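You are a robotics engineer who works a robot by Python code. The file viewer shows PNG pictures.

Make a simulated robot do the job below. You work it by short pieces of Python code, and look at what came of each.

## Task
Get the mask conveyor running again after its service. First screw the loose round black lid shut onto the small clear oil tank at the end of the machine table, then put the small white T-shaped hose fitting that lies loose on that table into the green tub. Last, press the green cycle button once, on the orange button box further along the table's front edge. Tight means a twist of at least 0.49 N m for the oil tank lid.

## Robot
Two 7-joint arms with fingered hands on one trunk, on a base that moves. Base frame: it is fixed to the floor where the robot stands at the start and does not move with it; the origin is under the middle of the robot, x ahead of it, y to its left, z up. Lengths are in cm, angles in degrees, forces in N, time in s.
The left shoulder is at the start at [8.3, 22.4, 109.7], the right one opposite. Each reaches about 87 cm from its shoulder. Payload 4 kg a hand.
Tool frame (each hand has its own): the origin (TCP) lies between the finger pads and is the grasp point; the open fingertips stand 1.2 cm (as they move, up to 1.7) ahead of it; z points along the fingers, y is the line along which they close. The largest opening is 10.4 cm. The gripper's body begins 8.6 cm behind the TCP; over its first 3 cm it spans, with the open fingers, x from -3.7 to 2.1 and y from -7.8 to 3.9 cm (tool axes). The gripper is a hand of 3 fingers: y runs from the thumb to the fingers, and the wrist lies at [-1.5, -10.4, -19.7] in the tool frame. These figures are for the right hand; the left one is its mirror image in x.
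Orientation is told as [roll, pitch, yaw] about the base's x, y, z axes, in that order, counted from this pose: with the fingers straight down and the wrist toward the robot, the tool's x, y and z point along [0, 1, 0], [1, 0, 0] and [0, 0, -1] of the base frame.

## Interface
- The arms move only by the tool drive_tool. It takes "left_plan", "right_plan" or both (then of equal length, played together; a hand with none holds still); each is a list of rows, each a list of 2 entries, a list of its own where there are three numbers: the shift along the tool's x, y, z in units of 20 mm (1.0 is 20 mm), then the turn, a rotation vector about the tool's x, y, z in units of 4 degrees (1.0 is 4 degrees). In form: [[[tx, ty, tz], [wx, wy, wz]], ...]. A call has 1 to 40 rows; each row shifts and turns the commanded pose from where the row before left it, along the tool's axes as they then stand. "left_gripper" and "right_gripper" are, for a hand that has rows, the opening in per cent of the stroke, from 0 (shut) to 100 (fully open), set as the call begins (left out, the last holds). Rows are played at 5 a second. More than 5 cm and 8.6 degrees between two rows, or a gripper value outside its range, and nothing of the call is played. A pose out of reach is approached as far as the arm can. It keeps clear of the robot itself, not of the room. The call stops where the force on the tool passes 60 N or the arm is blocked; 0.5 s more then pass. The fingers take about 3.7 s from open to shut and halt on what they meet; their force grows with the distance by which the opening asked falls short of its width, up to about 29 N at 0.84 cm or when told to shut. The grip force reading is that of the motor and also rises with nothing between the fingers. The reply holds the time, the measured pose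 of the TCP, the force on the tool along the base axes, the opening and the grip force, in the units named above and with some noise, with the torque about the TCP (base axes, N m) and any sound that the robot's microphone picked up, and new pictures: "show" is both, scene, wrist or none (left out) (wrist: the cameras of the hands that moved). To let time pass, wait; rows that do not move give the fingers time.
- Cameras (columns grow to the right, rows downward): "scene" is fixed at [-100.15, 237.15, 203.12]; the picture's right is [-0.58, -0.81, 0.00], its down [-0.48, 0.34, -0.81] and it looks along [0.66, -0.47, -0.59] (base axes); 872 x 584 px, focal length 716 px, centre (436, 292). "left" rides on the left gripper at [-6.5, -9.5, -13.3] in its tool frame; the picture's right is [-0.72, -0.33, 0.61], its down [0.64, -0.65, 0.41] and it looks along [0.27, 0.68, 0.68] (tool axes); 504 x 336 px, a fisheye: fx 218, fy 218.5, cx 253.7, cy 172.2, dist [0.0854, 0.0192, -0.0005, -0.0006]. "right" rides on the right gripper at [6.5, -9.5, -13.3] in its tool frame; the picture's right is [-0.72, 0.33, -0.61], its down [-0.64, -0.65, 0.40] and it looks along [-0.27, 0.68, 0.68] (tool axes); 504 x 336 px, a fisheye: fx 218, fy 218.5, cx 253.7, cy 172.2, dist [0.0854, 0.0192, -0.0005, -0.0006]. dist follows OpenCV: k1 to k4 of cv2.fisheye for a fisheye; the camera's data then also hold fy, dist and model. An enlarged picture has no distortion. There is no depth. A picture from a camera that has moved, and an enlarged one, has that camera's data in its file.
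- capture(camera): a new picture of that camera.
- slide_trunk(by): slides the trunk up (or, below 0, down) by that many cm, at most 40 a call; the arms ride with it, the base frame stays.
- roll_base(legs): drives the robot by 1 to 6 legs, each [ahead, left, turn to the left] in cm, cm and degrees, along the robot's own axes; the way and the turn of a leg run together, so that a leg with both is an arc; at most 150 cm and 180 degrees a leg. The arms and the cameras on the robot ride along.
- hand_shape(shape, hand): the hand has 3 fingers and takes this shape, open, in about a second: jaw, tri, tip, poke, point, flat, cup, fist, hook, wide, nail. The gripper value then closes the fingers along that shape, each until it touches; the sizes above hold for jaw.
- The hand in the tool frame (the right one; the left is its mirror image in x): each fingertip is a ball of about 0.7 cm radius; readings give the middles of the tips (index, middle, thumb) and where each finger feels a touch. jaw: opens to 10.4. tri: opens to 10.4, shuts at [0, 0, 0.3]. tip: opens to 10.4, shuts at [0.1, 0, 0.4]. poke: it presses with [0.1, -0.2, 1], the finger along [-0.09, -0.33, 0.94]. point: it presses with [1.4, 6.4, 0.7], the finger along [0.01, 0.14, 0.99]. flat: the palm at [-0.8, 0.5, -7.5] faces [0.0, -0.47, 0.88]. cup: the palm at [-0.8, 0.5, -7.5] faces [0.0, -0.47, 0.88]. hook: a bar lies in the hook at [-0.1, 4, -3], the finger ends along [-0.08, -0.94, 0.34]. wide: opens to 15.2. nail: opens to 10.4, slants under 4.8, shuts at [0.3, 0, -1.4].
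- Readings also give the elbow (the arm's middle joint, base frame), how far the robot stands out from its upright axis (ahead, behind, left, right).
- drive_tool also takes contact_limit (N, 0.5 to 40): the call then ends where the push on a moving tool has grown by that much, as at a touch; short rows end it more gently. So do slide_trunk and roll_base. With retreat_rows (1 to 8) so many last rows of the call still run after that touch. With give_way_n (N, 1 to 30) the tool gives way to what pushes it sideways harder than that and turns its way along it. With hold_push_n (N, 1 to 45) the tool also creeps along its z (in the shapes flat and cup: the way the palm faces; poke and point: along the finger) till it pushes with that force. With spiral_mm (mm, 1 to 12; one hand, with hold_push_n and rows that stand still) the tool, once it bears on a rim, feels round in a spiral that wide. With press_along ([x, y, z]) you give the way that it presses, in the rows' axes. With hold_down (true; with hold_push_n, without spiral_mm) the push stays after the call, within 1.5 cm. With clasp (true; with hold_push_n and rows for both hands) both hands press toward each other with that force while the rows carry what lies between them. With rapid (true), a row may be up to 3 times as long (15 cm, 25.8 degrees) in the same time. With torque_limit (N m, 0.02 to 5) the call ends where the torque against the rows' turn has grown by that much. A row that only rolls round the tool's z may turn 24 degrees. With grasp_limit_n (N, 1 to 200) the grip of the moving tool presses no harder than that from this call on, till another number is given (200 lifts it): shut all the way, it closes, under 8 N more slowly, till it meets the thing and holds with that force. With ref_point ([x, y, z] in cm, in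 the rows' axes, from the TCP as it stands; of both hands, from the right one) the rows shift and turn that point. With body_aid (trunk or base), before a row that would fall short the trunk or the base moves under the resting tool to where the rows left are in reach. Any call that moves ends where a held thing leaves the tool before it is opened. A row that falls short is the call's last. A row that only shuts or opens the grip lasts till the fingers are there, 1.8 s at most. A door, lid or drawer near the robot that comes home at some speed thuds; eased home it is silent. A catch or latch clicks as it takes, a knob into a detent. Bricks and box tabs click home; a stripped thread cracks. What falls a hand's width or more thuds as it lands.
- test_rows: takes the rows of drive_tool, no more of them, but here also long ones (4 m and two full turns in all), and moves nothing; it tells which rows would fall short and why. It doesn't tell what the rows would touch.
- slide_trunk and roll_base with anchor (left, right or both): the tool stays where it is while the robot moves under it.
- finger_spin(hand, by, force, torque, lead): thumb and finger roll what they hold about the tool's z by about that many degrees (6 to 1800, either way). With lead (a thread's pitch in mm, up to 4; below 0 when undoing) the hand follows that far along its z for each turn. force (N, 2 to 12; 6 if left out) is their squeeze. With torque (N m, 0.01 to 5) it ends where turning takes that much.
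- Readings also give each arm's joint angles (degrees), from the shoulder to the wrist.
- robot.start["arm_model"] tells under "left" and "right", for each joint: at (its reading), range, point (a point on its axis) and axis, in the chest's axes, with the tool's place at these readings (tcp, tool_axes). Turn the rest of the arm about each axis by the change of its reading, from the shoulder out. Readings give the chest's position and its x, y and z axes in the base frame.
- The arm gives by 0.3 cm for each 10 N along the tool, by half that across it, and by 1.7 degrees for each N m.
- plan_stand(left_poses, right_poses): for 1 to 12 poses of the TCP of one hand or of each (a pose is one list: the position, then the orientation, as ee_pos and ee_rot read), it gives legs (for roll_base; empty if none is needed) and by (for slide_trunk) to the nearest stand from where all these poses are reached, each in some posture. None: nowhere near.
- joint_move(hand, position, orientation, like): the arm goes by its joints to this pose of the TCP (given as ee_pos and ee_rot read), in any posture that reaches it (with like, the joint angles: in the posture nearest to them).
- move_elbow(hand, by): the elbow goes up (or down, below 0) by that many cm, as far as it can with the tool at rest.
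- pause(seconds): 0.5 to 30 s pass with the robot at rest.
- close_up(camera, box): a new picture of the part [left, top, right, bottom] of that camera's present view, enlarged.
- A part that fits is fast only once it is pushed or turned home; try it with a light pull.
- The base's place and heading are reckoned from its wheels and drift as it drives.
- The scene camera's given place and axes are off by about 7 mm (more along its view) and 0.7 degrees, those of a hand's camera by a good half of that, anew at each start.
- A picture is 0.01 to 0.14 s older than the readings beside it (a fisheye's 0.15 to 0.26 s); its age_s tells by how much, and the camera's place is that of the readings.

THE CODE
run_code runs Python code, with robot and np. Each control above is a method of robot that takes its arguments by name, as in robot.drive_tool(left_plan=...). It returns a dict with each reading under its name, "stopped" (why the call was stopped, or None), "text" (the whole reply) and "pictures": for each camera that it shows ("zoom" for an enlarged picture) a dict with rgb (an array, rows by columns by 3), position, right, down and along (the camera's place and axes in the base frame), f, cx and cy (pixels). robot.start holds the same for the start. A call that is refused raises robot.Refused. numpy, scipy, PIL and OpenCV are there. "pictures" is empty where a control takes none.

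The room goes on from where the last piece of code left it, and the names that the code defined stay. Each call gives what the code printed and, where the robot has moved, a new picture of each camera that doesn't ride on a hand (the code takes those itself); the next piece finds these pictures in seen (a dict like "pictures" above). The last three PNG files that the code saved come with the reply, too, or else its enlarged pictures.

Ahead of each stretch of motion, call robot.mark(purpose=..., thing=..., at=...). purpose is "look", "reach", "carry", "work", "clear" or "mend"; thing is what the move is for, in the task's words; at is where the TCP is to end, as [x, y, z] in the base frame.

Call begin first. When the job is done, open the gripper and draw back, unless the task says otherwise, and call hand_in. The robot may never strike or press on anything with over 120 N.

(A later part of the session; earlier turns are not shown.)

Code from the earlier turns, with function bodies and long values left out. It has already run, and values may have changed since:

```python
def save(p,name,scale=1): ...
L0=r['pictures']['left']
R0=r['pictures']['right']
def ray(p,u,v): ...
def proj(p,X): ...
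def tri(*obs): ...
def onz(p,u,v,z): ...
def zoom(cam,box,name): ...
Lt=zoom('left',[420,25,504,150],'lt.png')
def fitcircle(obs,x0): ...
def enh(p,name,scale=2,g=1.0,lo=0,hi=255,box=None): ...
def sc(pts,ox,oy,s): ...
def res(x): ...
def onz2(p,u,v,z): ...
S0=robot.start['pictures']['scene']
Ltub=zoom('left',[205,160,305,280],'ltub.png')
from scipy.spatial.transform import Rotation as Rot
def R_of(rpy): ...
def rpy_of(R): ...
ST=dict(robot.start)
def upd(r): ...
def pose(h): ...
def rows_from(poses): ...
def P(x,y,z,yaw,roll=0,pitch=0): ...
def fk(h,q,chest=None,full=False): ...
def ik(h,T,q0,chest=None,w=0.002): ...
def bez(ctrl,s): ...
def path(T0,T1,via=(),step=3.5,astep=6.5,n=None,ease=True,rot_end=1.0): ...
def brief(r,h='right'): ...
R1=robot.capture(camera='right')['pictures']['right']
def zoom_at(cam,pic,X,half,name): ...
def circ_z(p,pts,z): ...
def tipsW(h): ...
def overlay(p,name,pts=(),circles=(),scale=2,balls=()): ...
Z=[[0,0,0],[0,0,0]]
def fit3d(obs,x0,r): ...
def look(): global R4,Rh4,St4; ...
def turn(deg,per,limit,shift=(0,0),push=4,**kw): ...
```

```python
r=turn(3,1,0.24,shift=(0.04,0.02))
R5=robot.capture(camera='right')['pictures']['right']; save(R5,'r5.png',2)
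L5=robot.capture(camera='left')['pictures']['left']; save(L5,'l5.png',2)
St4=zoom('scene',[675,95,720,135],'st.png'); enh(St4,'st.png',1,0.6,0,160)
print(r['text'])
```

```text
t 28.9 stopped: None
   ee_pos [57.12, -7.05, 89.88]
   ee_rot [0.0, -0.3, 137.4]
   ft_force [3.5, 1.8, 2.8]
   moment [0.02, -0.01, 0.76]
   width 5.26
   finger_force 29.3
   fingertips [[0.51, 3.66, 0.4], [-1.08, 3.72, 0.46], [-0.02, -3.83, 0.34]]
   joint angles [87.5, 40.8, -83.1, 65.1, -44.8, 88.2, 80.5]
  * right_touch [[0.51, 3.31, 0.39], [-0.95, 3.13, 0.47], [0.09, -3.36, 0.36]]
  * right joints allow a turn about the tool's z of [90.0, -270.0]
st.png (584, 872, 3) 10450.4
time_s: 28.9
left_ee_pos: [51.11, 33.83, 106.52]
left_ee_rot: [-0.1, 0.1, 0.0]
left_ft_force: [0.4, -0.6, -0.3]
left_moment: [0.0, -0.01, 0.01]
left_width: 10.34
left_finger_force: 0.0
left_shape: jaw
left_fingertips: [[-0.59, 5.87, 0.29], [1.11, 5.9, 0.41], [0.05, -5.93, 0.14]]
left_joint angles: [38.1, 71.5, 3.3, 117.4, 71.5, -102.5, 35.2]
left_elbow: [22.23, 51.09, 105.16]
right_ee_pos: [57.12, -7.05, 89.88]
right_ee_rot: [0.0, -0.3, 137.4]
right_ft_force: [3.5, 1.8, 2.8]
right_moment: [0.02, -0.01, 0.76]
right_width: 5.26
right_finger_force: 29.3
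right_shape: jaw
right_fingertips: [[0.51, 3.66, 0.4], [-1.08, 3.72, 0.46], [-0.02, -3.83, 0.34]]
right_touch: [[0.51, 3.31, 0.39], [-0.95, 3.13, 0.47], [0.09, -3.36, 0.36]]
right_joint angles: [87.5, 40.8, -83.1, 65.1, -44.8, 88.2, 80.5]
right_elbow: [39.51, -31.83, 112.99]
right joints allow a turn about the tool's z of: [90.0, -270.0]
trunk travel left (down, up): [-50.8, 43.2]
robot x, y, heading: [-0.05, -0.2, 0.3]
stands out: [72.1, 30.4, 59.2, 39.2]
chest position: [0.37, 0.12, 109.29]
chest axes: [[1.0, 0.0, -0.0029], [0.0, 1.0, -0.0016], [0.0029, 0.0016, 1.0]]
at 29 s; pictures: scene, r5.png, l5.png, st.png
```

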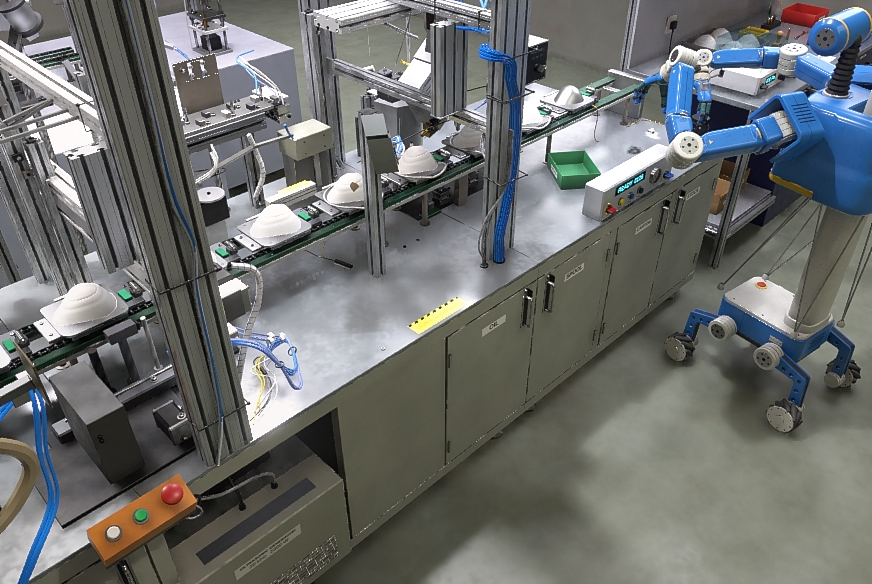

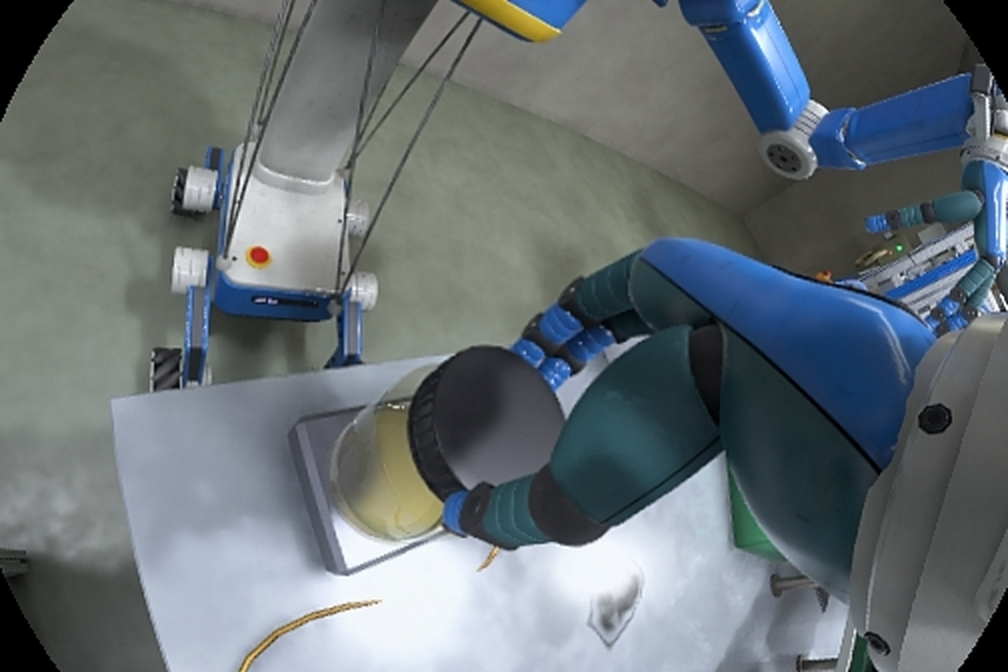

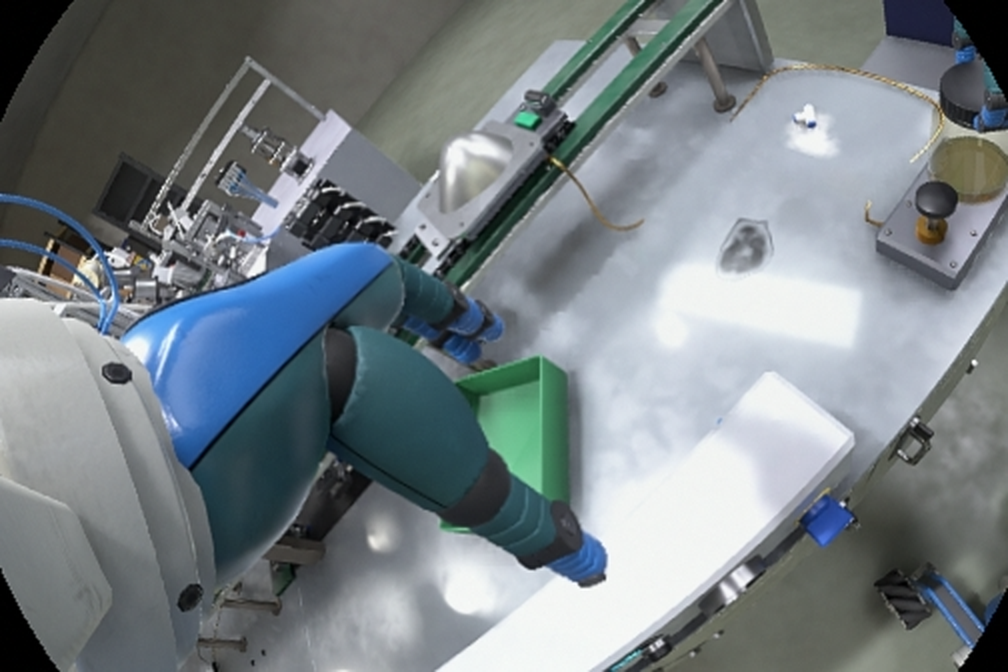

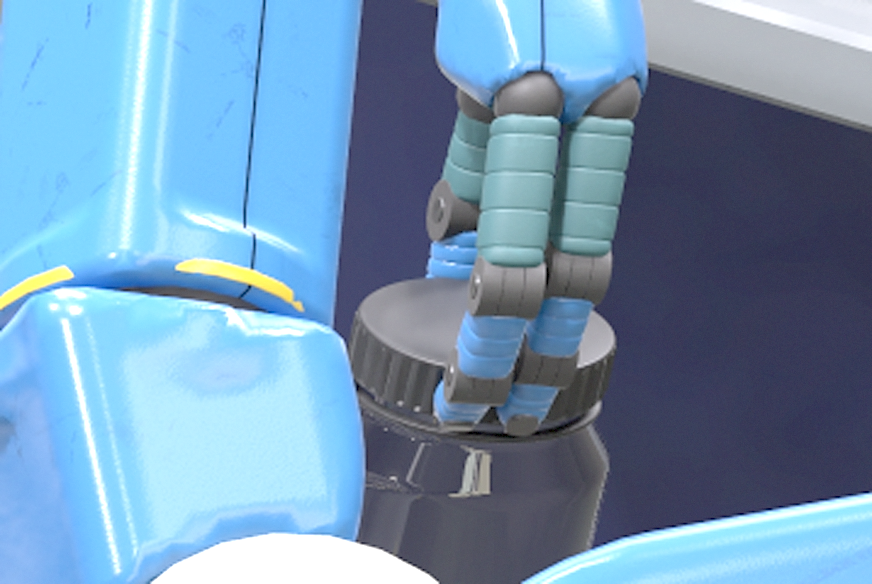

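```python
print('bench leg',onz(S0,715,268,0),'wheels',[onz(S0,u,v,6) for u,v in [(678,349),(781,417),(846,372)]])
print('conv leg',tri((R0,390/2,232/2),(L0,724/2,104/2)),'endplate corner',tri((R0,533/2,207/2),(Lt,148,236)))
print('conv near rail',tri((R0,497/2,205/2),(Lt,133,277)))
print('tub corners',tri((R1,481/2,16/2),(Ltub,314,71)),tri((R1,465/2,79/2),(Ltub,314,71)),tri((R1,424/2,131/2),(Ltub,364,108)),onz(R1,204/2,10/2,76.1))
def rel(T,bx,by,bh):
    Rz=Rot.from_euler('z',bh,degrees=True).as_matrix()
    return (Rz.T@(T[0]-np.array([bx,by,0])),Rz.T@T[1])
def sim(h,Ts,base,q0=None,show=3,dz=0):
    q=np.array(ST[h+'_joint angles']) if q0 is None else np.array(q0)
    ch=[0.3,0.12,109.2+dz]
    for i,T in enumerate(Ts):
        q,e=ik(h,rel(T,*base),q,ch); f=fk(h,q,ch,True)
        if i%show==0 or i==len(Ts)-1: print('  ',T[0].round(1),rpy_of(T[1]).round(0),q.round(0),round(e,2),f[2][3].round(0))
    return q
for base in [(8,0,0),(6,0,8.5)]:
  for y1 in (-313,47):
    print(base,y1)
    Ts=[P(57+22*s,-7.2,96-19*max(0,s-0.6)/0.4,-222.6+(y1+222.6)*s) for s in np.linspace(0,1,21)]
    sim('right',Ts,base,show=4)
```

```text
bench leg [ 60.12 -49.94   0.  ] wheels [array([26.41, 21.66,  6.  ]), array([-21.67,  21.5 ,   6.  ]), array([-22.36, -22.16,   6.  ])]
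conv leg (array([92.9 , -4.07, 75.97]), [0.11, 0.11]) endplate corner (array([ 92.64, -14.87,  93.59]), [0.12, 0.12])
conv near rail (array([ 93.36, -11.94,  89.92]), [0.21, 0.21])
tub corners (array([70.29, 36.97, 87.65]), [0.66, 0.66]) (array([74.12, 38.64, 82.49]), [0.14, 0.14]) (array([73.99, 38.73, 76.78]), [0.15, 0.15]) [57.47 49.13 76.1 ]
(8, 0, 0) -313
   [57.  -7.2 96. ] [  0.   0. 137.] [ 91.  54. -81.  90. -42.  83.  93.] 0.0 [ 37. -37. 117.]
   [61.4 -7.2 96. ] [  0.   0. 119.] [ 92.  54. -82.  85. -42.  75. 103.] 0.0 [ 36. -38. 117.]
   [65.8 -7.2 96. ] [  0.   0. 101.] [ 92.  54. -84.  81. -44.  67. 115.] 0.0 [ 36. -37. 118.]
   [70.2 -7.2 96. ] [ 0.  0. 83.] [ 94.  53. -88.  77. -46.  58. 129.] 0.0 [ 37. -37. 118.]
   [74.6 -7.2 86.5] [ 0.  0. 65.] [ 90.  48. -96.  73. -52.  41. 142.] 0.0 [ 38. -35. 115.]
   [79.  -7.2 77. ] [ 0.  0. 47.] [  86.   37. -105.   62.  -56.   27.  158.] 0.0 [ 40. -31. 111.]
(8, 0, 0) 47
   [57.  -7.2 96. ] [  0.   0. 137.] [ 91.  54. -81.  90. -42.  83.  93.] 0.0 [ 37. -37. 117.]
   [61.4 -7.2 96. ] [   0.    0. -169.] [ 99.  33. -89.  64. -49. 113.  41.] 0.0 [ 40. -26. 118.]
   [65.8 -7.2 96. ] [   0.    0. -115.] [ 111.   25. -106.   64.  -64.  111.  -15.] 0.0 [ 39. -20. 123.]
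   [70.2 -7.2 96. ] [  0.   0. -61.] [ 114.   33. -107.   82.  -88.   90.  -54.] 0.0 [ 38. -24. 125.]
   [74.6 -7.2 86.5] [ 0.  0. -7.] [ 104.   42. -111.   90. -111.   52.  -90.] 0.0 [ 39. -30. 121.]
   [79.  -7.2 77. ] [ 0.  0. 47.] [  84.   40. -101.   71.  -90.   24. -170.] 2.19 [ 39. -32. 110.]
(6, 0, 8.5) -313
   [57.  -7.2 96. ] [  0.   0. 137.] [ 89.  65. -81.  93. -41.  82.  93.] 0.0 [ 33. -43. 118.]
   [61.4 -7.2 96. ] [  0.   0. 119.] [ 89.  66. -83.  88. -42.  75. 103.] 0.0 [ 33. -43. 118.]
   [65.8 -7.2 96. ] [  0.   0. 101.] [ 90.  66. -85.  85. -43.  66. 115.] 0.0 [ 33. -43. 118.]
   [70.2 -7.2 96. ] [ 0.  0. 83.] [ 92.  65. -88.  81. -47.  57. 129.] 0.0 [ 33. -42. 119.]
   [74.6 -7.2 86.5] [ 0.  0. 65.] [ 87.  59. -96.  78. -53.  40. 142.] 0.0 [ 35. -41. 115.]
   [79.  -7.2 77. ] [ 0.  0. 47.] [  83.   49. -105.   67.  -58.   25.  160.] 0.0 [ 38. -37. 111.]
(6, 0, 8.5) 47
   [57.  -7.2 96. ] [  0.   0. 137.] [ 89.  65. -81.  93. -41.  82.  93.] 0.0 [ 33. -43. 118.]
   [61.4 -7.2 96. ] [   0.    0. -169.] [ 95.  45. -87.  70. -50. 113.  44.] 0.0 [ 39. -33. 118.]
   [65.8 -7.2 96. ] [   0.    0. -115.] [ 107.   37. -105.   70.  -67.  111.  -11.] 0.0 [ 39. -27. 123.]
   [70.2 -7.2 96. ] [  0.   0. -61.] [ 111.   45. -106.   87.  -92.   93.  -52.] 0.0 [ 37. -31. 125.]
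   [74.6 -7.2 86.5] [ 0.  0. -7.] [ 101.   54. -111.   94. -114.   54.  -89.] 0.0 [ 36. -36. 121.]
   [79.  -7.2 77. ] [ 0.  0. 47.] [  81.   52. -101.   75.  -90.   23. -170.] 2.02 [ 37. -38. 111.]
at 29 s; pictures: none, as the robot has not moved
```

```python
for d in (0,3,5,6):
    ps=[pose('right'),P(57.1,-7.05,96,137.4)]+path(P(57.1,-7.05,96,137.4),P(79.5-d,-6.9,82,46),via=[[79.5-d,-6.9,96]])[1:]+[P(79.5-d,-6.9,77,46)]
    print(d,robot.test_rows(right_plan=rows_from(ps))['text'])
robot.mark(purpose='clear',thing='black oil tank lid',at=[57.1,-7.05,95.5])
up=[[[0,0,-d/2],[0,0,0]] for d in (0.6,1.4,1.8,1.3,0.5)]
r=upd(robot.drive_tool(right_plan=[Z]*6+up,right_gripper=82)); brief(r)
look()
```

```text
0 right hand would fall short: row 11, 12, 13, 14, 15, 16, 17, 18, 19 (row 11: the arm is stretched; short by 2.1 cm and 6.0 degrees; the last pose is in reach with the trunk moved by -10.0 cm; with body_aid the robot looks for a place from which the rows are in reach)
right fingertips at the last pose, as now bent (base frame): [[81.9, -4.7, 76.4], [82.9, -5.9, 76.5], [76.8, -10.3, 76.5]]
3 every row is in reach
right fingertips at the last pose, as now bent (base frame): [[78.9, -4.6, 76.4], [79.9, -5.8, 76.4], [73.9, -10.2, 76.5]]
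5 every row is in reach
right fingertips at the last pose, as now bent (base frame): [[76.9, -4.5, 76.4], [77.9, -5.7, 76.4], [71.8, -10.1, 76.5]]
6 every row is in reach
right fingertips at the last pose, as now bent (base frame): [[75.9, -4.5, 76.4], [76.9, -5.7, 76.4], [70.8, -10.1, 76.5]]
t 32.8 stopped: None
   ee_pos [57.13, -7.19, 95.25]
   ee_rot [-0.3, -0.4, 135.8]
   ft_force [0.3, -0.3, -0.5]
   moment [-0.02, 0.0, -0.02]
   width 8.54
   finger_force 0.1
   fingertips [[0.59, 4.97, 0.38], [-1.18, 4.95, 0.39], [-0.04, -5.1, 0.29]]
   joint angles [91.4, 43.0, -81.1, 65.9, -42.5, 91.1, 84.4]
  * right joints allow a turn about the tool's z of [80.0, -270.0]
rh.png (504, 504, 3) 573.9
st.png (584, 872, 3) 10450.4
at 33 s; pictures: scene, rh.png, st.png
```

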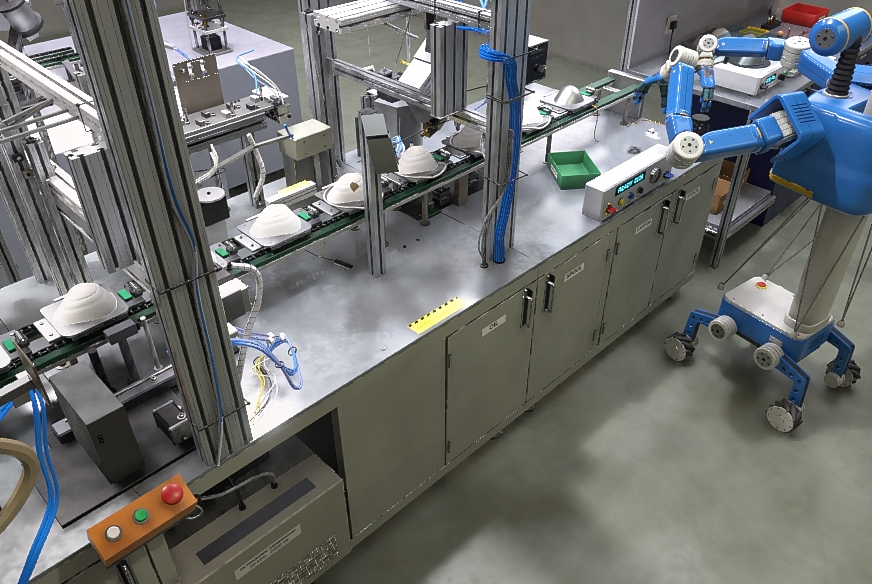

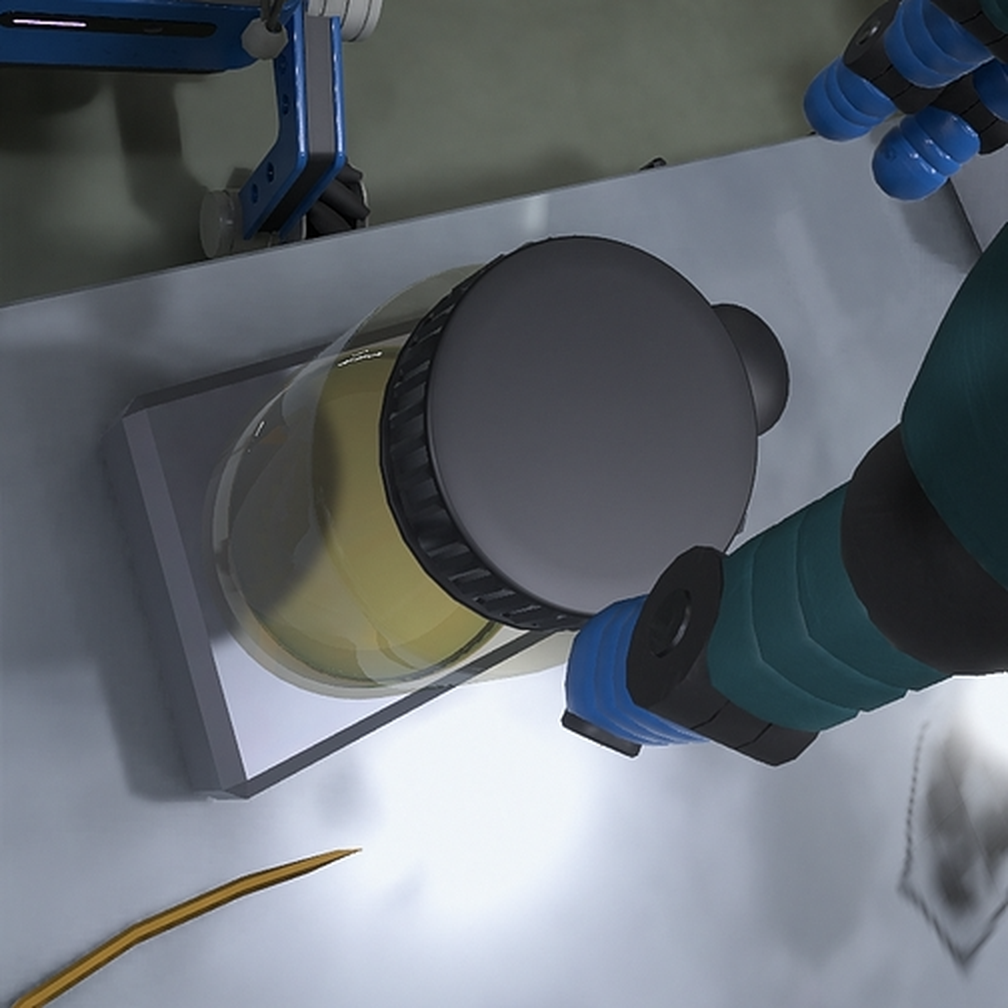

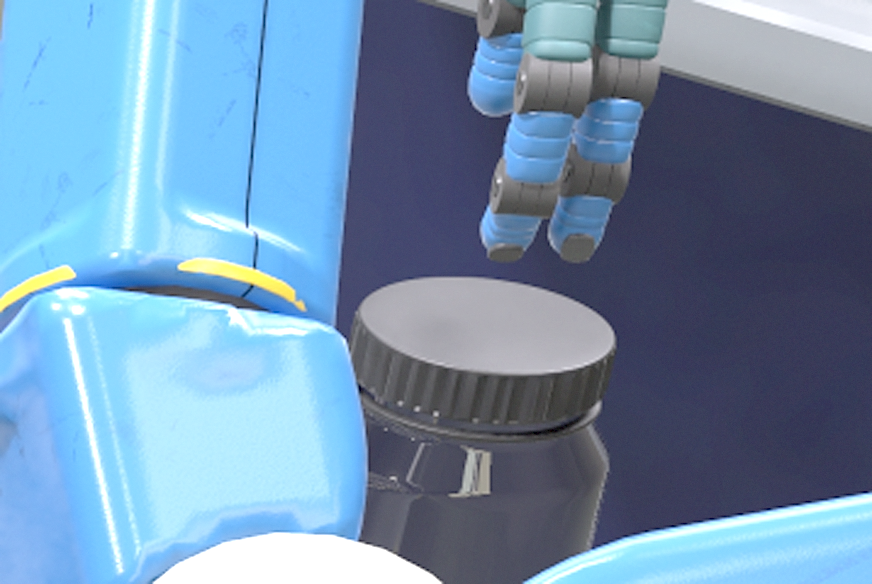

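```python
robot.mark(purpose='reach',thing='white T-shaped hose fitting',at=[79.5,-6.8,77.2])
r=upd(robot.roll_base(legs=[[6,0,0]])); print(r['stopped'],r['robot x, y, heading'],r['right_ee_pos'])
ps=path(pose('right'),P(79.4,-6.8,81.5,46.5),via=[[78.5,-6.9,95]],astep=7.5)
t=robot.test_rows(right_plan=rows_from(ps)); print(t['text'])
if 'every row' in t['text']:
    r=upd(robot.drive_tool(right_plan=rows_from(ps),right_gripper=48)); brief(r); print(r['right_elbow'])
    R6=robot.capture(camera='right')['pictures']['right']; save(R6,'r6.png',2); T6=pose('right')
    L6=robot.capture(camera='left')['pictures']['left']
    Rf6=zoom_at('right',R6,[79.5,-7,76.7],35,'rf.png'); save(Rf6,'rf.png',2)
    Lf6=zoom_at('left',L6,[79.5,-7,78.5],25,'lf.png'); overlay(Lf6,'lf.png',balls=tipsW('right'))
```

```text
None [5.91, -0.1, -0.1] [62.93, -7.33, 95.3]
every row is in reach
right fingertips at the last pose, as now bent (base frame): [[82.5, -2.8, 81.0], [83.8, -4.0, 81.0], [76.0, -10.5, 81.1]]
t 37.6 stopped: None
   ee_pos [79.52, -6.81, 81.35]
   ee_rot [0.2, 0.2, 46.4]
   ft_force [-0.6, -0.7, 0.7]
   moment [0.02, 0.01, 0.0]
   width 4.96
   finger_force 0.0
   fingertips [[0.62, 3.15, 0.34], [-1.1, 3.21, 0.47], [-0.05, -3.3, 0.31]]
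   joint angles [88.5, 35.7, -102.3, 55.9, -54.2, 33.5, 156.3]
  * right joints allow a turn about the tool's z of [10.0, -20.0]
[46.26, -29.37, 112.14]
rf.png (504, 504, 3) 1439.6
lf.png (504, 504, 3) 1086.8
at 38 s; pictures: scene, r6.png, rf.png, lf.png
```

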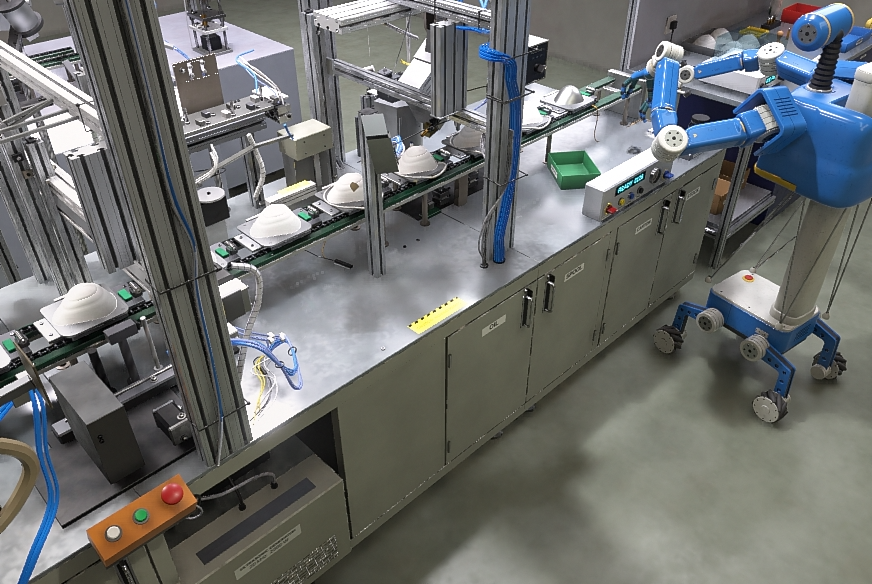

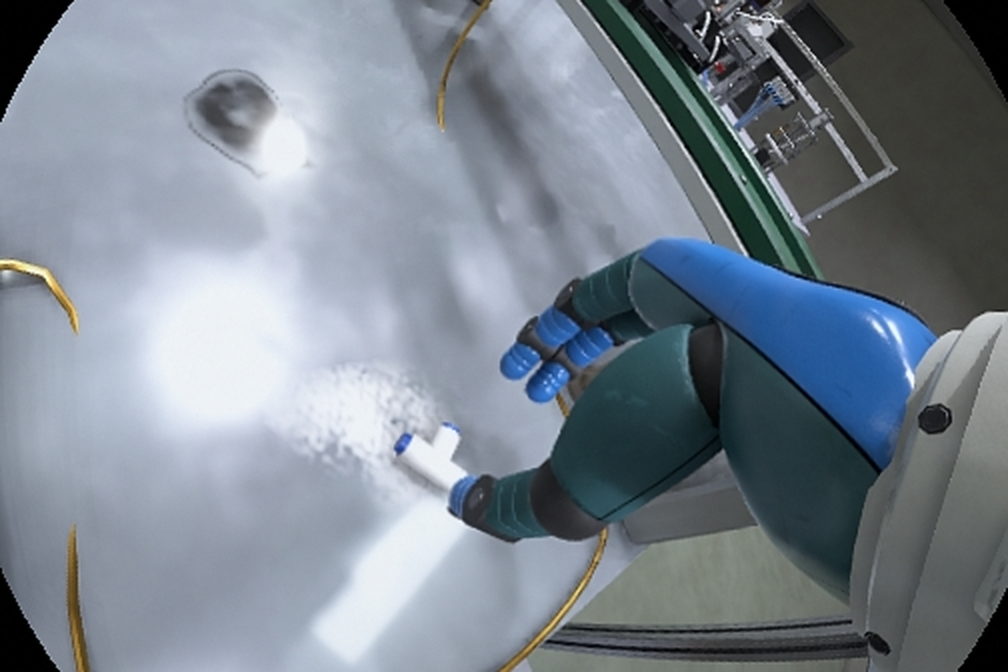

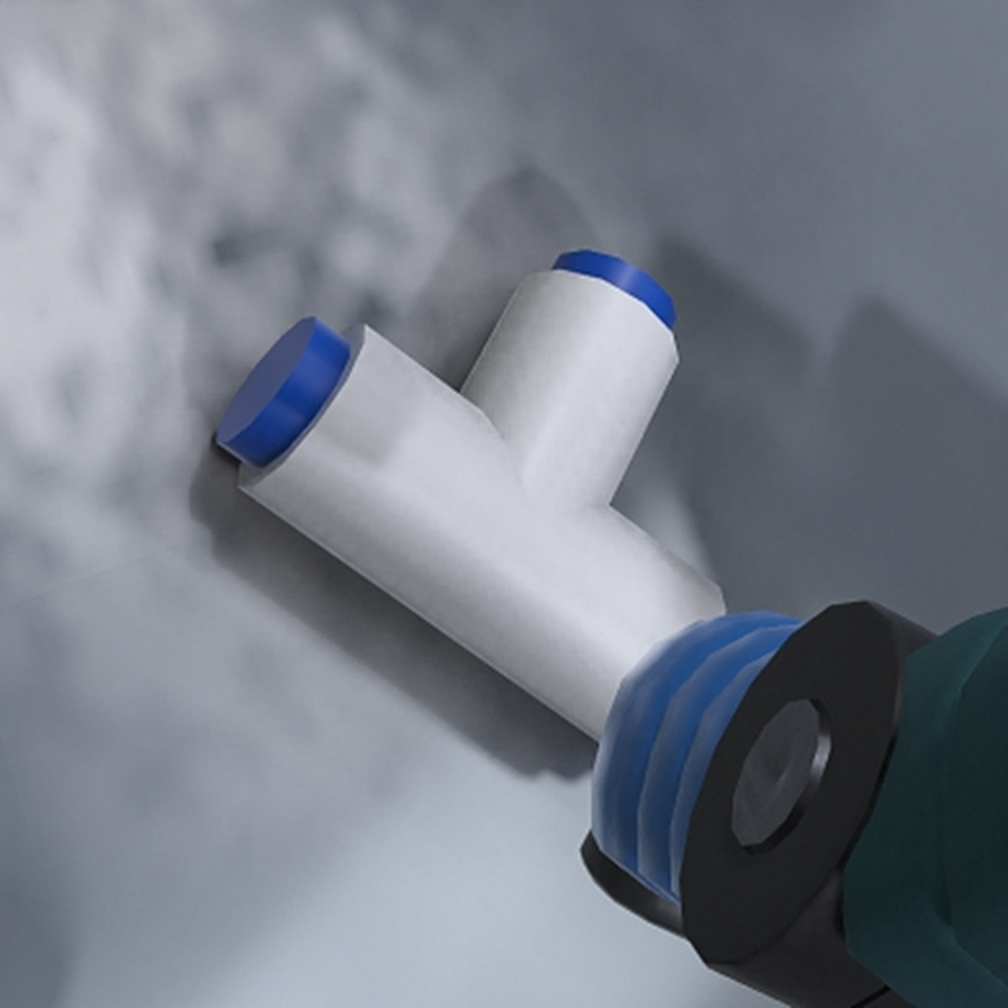

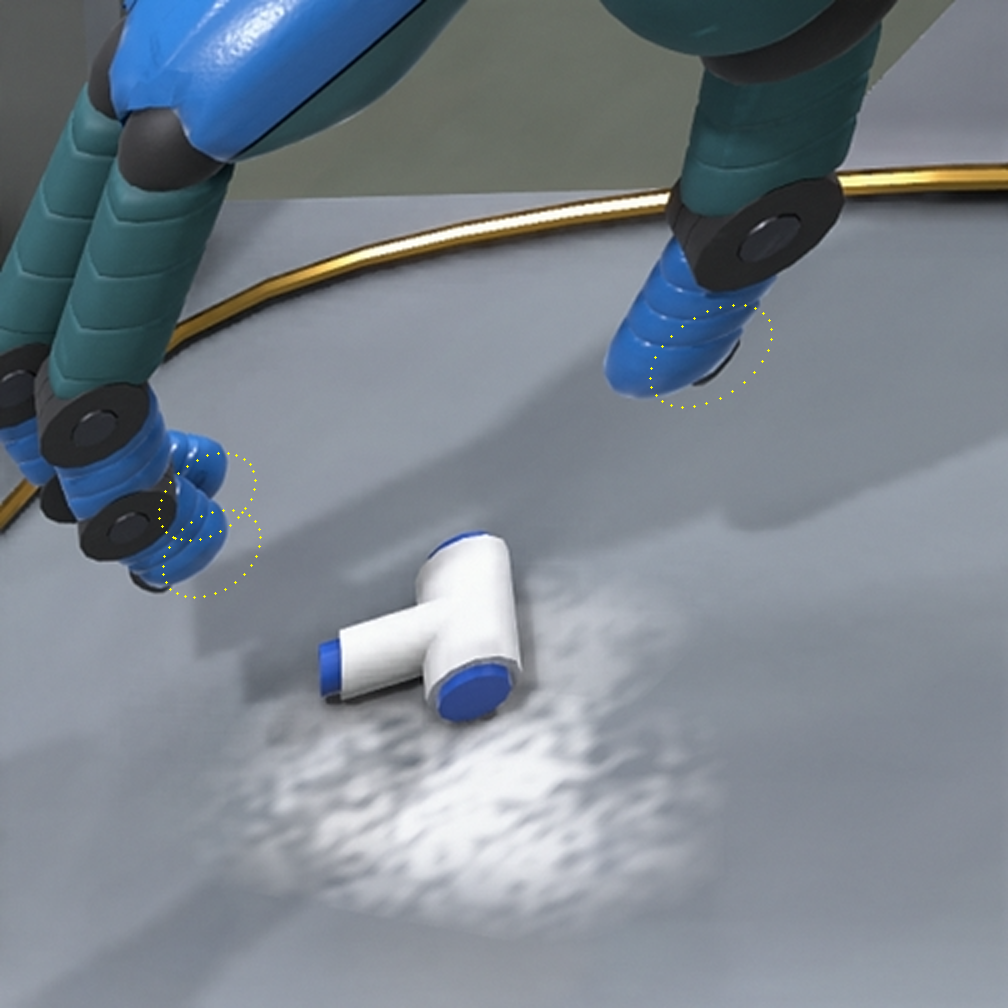

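```python
h=lambda u,v:(u/2,v/2)
print('end',tri((Rf6,*h(266,381)),(Lf6,*h(474,695))))
print('stem',tri((Rf6,*h(616,290)),(Lf6,*h(321,671))))
for z in (76.5,76.7,76.9):
    e=onz(Rf6,*h(266,381),z); s=onz(Rf6,*h(616,290),z)
    a=onz(Rf6,*h(240,487),z); b=onz(Rf6,*h(595,740),z); c=onz(Rf6,*h(366,325),z); d=onz(Rf6,*h(720,586),z)
    s1=onz(Rf6,*h(460,391),z); s2=onz(Rf6,*h(525,277),z); s3=onz(Rf6,*h(610,504),z); s4=onz(Rf6,*h(679,360),z)
    ang=lambda v:round(np.degrees(np.arctan2(v[1],v[0])),1)
    print(z,'end',e,'stem',s,'bar dir',ang(b-a),ang(d-c),'stem dir',ang(s2-s1),ang(s4-s3),'dia',np.linalg.norm(a-c).round(2))
    p,R=pose('right'); print('   tool:',[(R.T@(x-p)).round(2).tolist() for x in (e,s,a,b,s1,s3)])
```

```text
end (array([77.72, -6.01, 76.79]), [0.16, 0.16])
stem (array([80.58, -5.74, 76.74]), [0.1, 0.1])
76.5 end [77.69 -6.   76.5 ] stem [80.62 -5.71 76.5 ] bar dir -43.2 -43.1 stem dir 45.8 47.8 dia 1.49
   tool: [[1.87, -0.66, 4.86], [-0.05, 1.57, 4.84], [1.64, -1.36, 4.86], [-1.48, -1.34, 4.85], [0.63, 0.15, 4.85], [-0.79, 0.15, 4.85]]
76.7 end [77.59 -6.03 76.7 ] stem [80.48 -5.75 76.7 ] bar dir -43.3 -43.2 stem dir 45.8 47.6 dia 1.48
   tool: [[1.92, -0.75, 4.66], [0.02, 1.45, 4.65], [1.69, -1.46, 4.66], [-1.39, -1.44, 4.65], [0.69, 0.03, 4.65], [-0.71, 0.04, 4.65]]
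76.9 end [77.48 -6.07 76.9 ] stem [80.35 -5.79 76.9 ] bar dir -43.1 -43.1 stem dir 46.2 47.6 dia 1.46
   tool: [[1.97, -0.86, 4.46], [0.09, 1.33, 4.45], [1.74, -1.55, 4.46], [-1.3, -1.52, 4.45], [0.75, -0.06, 4.45], [-0.63, -0.06, 4.45]]
at 38 s; pictures: none, as the robot has not moved
```

```python
p,R=pose('right'); tgt=p+R@np.array([0.33,0,0]); 
ps=path(pose('right'),P(tgt[0],tgt[1],77.7,46.5),step=1.0,ease=False)+[P(tgt[0],tgt[1],z,46.5) for z in (77.45,77.28,77.15)]
r=upd(robot.drive_tool(right_plan=rows_from(ps),contact_limit=2.5)); brief(r)
R7=robot.capture(camera='right')['pictures']['right']
Rf7=zoom_at('right',R7,[79.5,-7,76.7],55,'rf.png'); overlay(Rf7,'rf.png',balls=tipsW('right'))
Lf7=zoom_at('left',L6,[79.5,-7,77.5],22,'lf.png'); save(Lf7,'lf.png',2)
```

```text
t 40.1 stopped: None
   ee_pos [79.22, -6.4, 77.23]
   ee_rot [-0.1, -0.2, 46.5]
   ft_force [-0.4, -0.2, 0.4]
   moment [-0.01, 0.01, 0.0]
   width 4.96
   finger_force 0.1
   fingertips [[0.62, 3.15, 0.34], [-1.1, 3.21, 0.47], [-0.05, -3.3, 0.31]]
   joint angles [84.6, 33.1, -102.4, 53.5, -54.5, 30.4, 154.3]
  * right joints allow a turn about the tool's z of [10.0, -20.0]
rf.png (504, 504, 3) 928.9
lf.png (504, 504, 3) 1251.7
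at 40 s; pictures: scene, rf.png, lf.png
```

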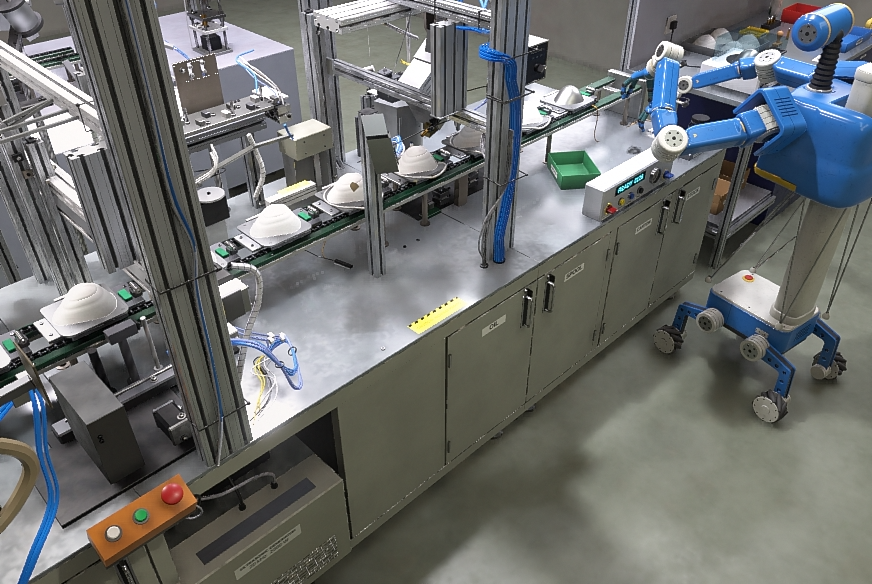

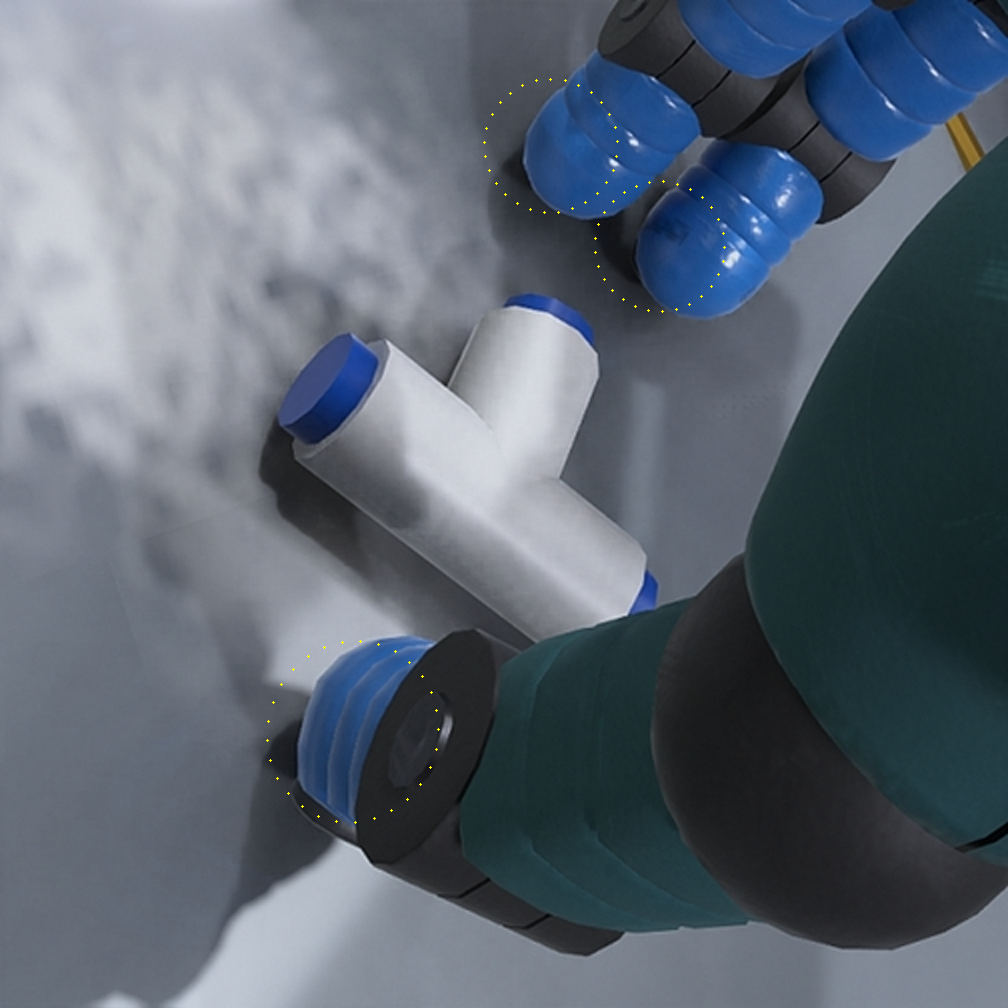

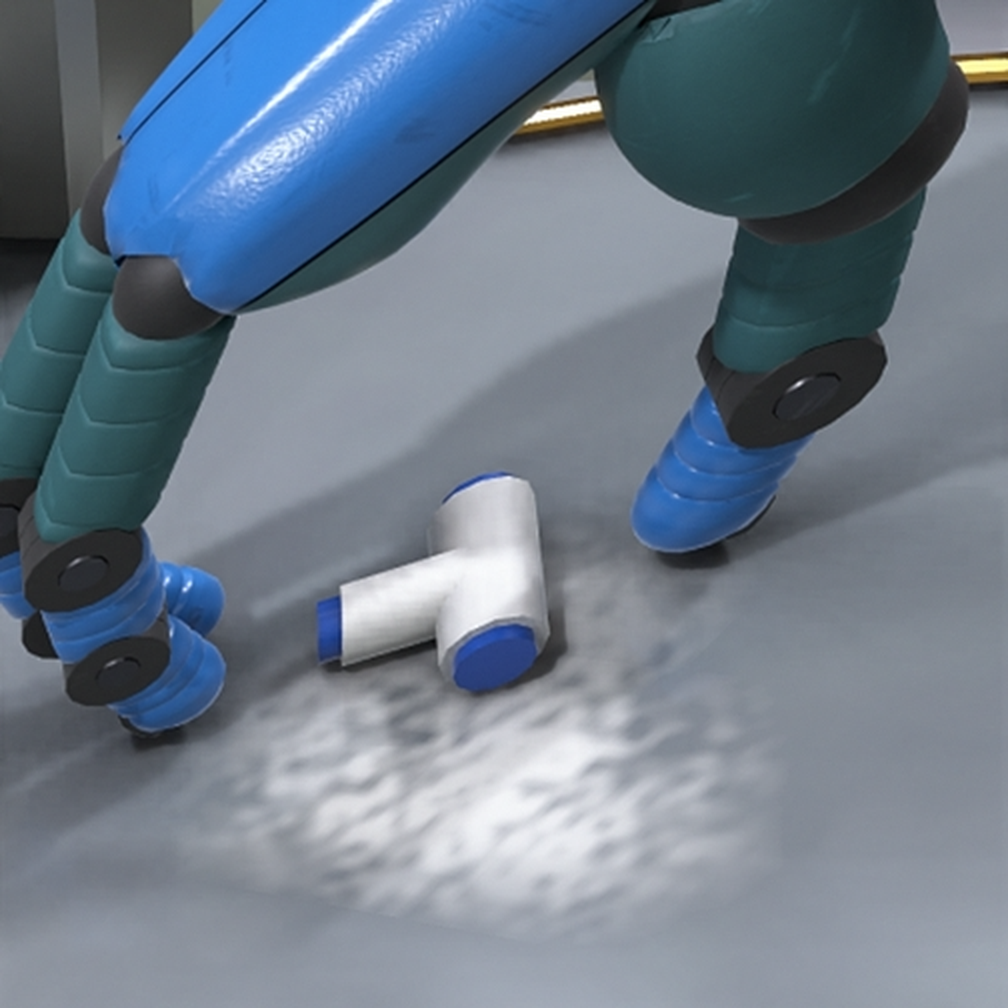

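```python
r=upd(robot.drive_tool(right_plan=[[[0,0,0.05],[0,0,0]]]+[Z]*7,right_gripper=0,grasp_limit_n=9)); brief(r)
R7=robot.capture(camera='right')['pictures']['right']
Rf7=zoom_at('right',R7,[79.5,-7,76.7],55,'rf.png'); save(Rf7,'rf.png',2)
Lf7=zoom_at('left',L6,[79.5,-7,77.5],22,'lf.png'); save(Lf7,'lf.png',2)
```

```text
t 42.2 stopped: None
   ee_pos [79.27, -6.65, 77.23]
   ee_rot [-0.2, -0.1, 46.5]
   ft_force [-0.1, -0.3, 0.2]
   moment [-0.03, 0.05, -0.02]
   width 1.54
   finger_force 9.0
   fingertips [[0.58, 1.6, 0.46], [-1.13, 0.67, 0.38], [0.05, -1.85, 0.25]]
   joint angles [84.6, 33.2, -102.3, 53.4, -54.5, 30.4, 154.2]
  * left_mean force [0.0, 0.29, -0.18]
  * right_mean force [-0.16, -0.22, 0.81]
  * right_touch [[0.67, 1.16, 0.36], [-0.9, 0.21, 0.41], [0.09, -1.36, 0.49]]
  * right joints allow a turn about the tool's z of [10.0, -20.0]
rf.png (504, 504, 3) 929.8
lf.png (504, 504, 3) 1251.7
at 42 s; pictures: scene, rf.png, lf.png
```

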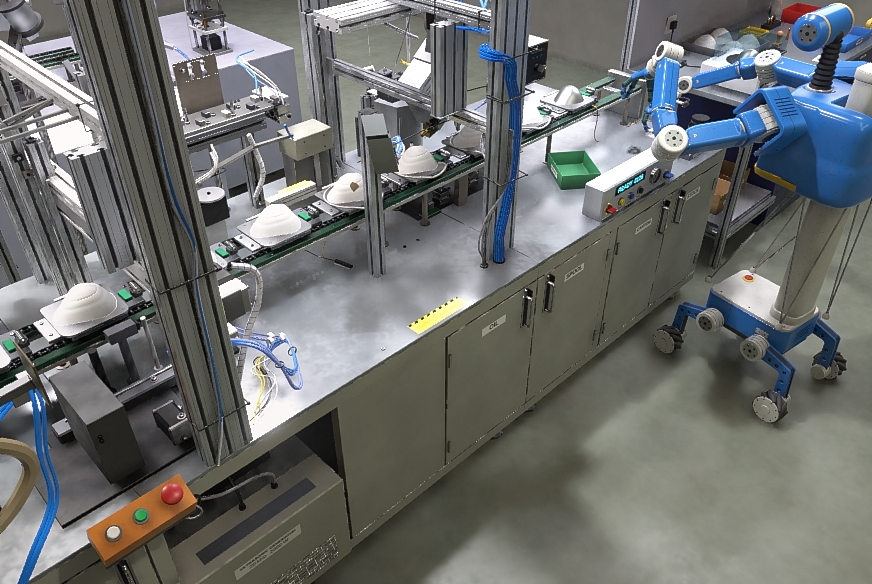

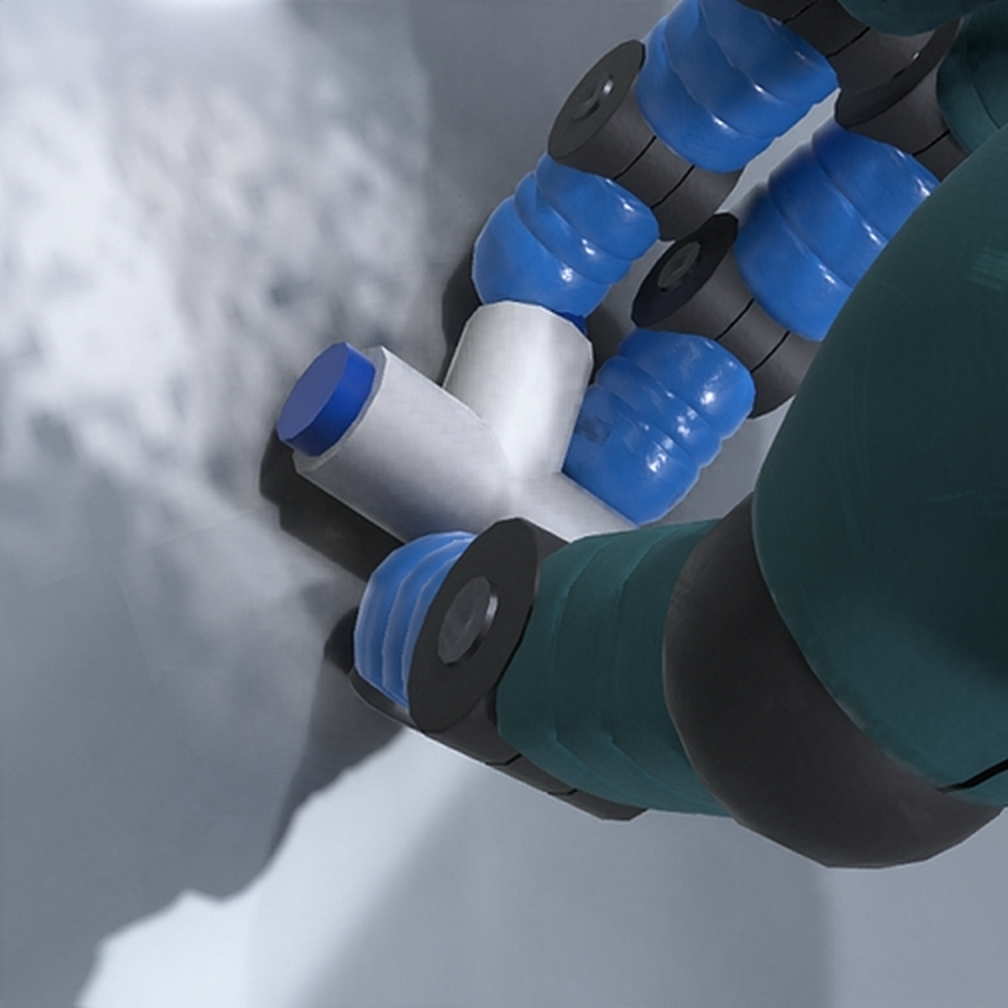

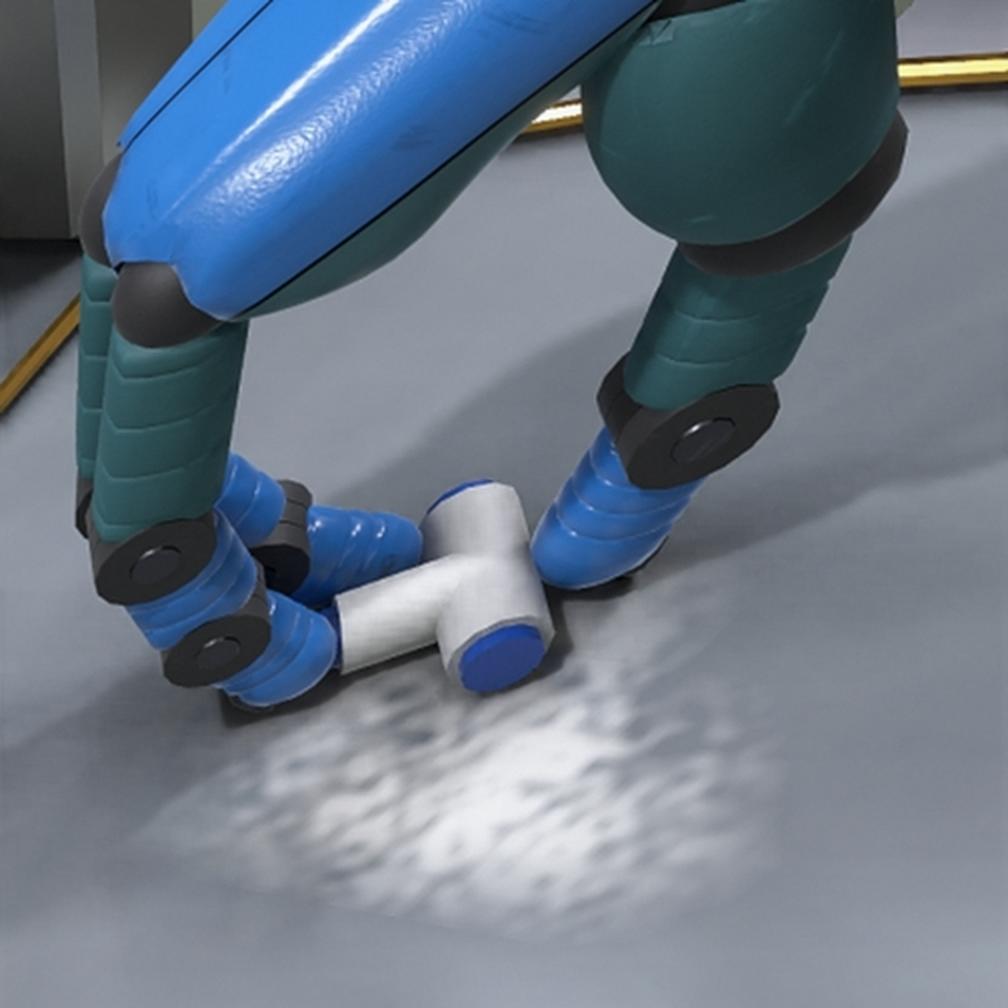

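```python
print('post1 base',[onz(S0,u,v,77) for u,v in [(484,266),(500,262),(513,247),(490,243)]])
print('post small',[onz(S0,u,v,77) for u,v in [(378,276)]])
print('post2 base',[onz(S0,u,v,77) for u,v in [(208,467),(252,441),(197,450)]])
print('panel ends',[onz(S0,u,v,77) for u,v in [(601,221),(582,213)]])
Sp=zoom('scene',[400,0,640,290],'sp.png')
Sq=zoom('scene',[0,300,330,584],'sq.png')
L7=robot.capture(camera='left')['pictures']['left']; save(L7,'l7.png',2)
for base in [(0,42,8.5),(-2,46,8.5),(-3,50,8.5)]:
    print(base); 
    sim('right',[P(68.8,49.6,z,62) for z in (92,77.7)],base,show=1)
```

```text
post1 base [array([ 42.18, 116.86,  77.  ]), array([ 41.  , 111.34,  77.  ]), array([ 45.3 , 102.28,  77.  ]), array([ 51.55, 106.84,  77.  ])]
post small [array([ 56.85, 146.77,  77.  ])]
post2 base [array([ 15.58, 217.01,  77.  ]), array([ 17.01, 205.85,  77.  ]), array([ 21.8 , 217.22,  77.  ])]
panel ends [array([40.3 , 66.81, 77.  ]), array([48.05, 68.21, 77.  ])]
sp.png (584, 872, 3) 1441.4
sq.png (584, 872, 3) 1471.9
(0, 42, 8.5)
   [68.8 49.6 92. ] [ 0.  0. 62.] [ 100.   42. -102.   69.  -54.   39.  161.] 0.0 [ 39. -31. 119.]
   [68.8 49.6 77.7] [ 0.  0. 62.] [  87.   34. -104.   63.  -57.   28.  156.] 0.0 [ 40. -29. 111.]
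(-2, 46, 8.5)
   [68.8 49.6 92. ] [ 0.  0. 62.] [ 97.  45. -99.  67. -53.  42. 154.] 0.0 [ 39. -33. 118.]
   [68.8 49.6 77.7] [ 0.  0. 62.] [  84.   37. -100.   60.  -54.   32.  148.] 0.0 [ 40. -31. 110.]
(-3, 50, 8.5)
   [68.8 49.6 92. ] [ 0.  0. 62.] [ 95.  49. -98.  66. -51.  44. 149.] 0.0 [ 38. -35. 118.]
   [68.8 49.6 77.7] [ 0.  0. 62.] [ 81.  41. -98.  60. -52.  34. 142.] 0.0 [ 39. -33. 109.]
at 42 s; pictures: sp.png, sq.png, l7.png
```

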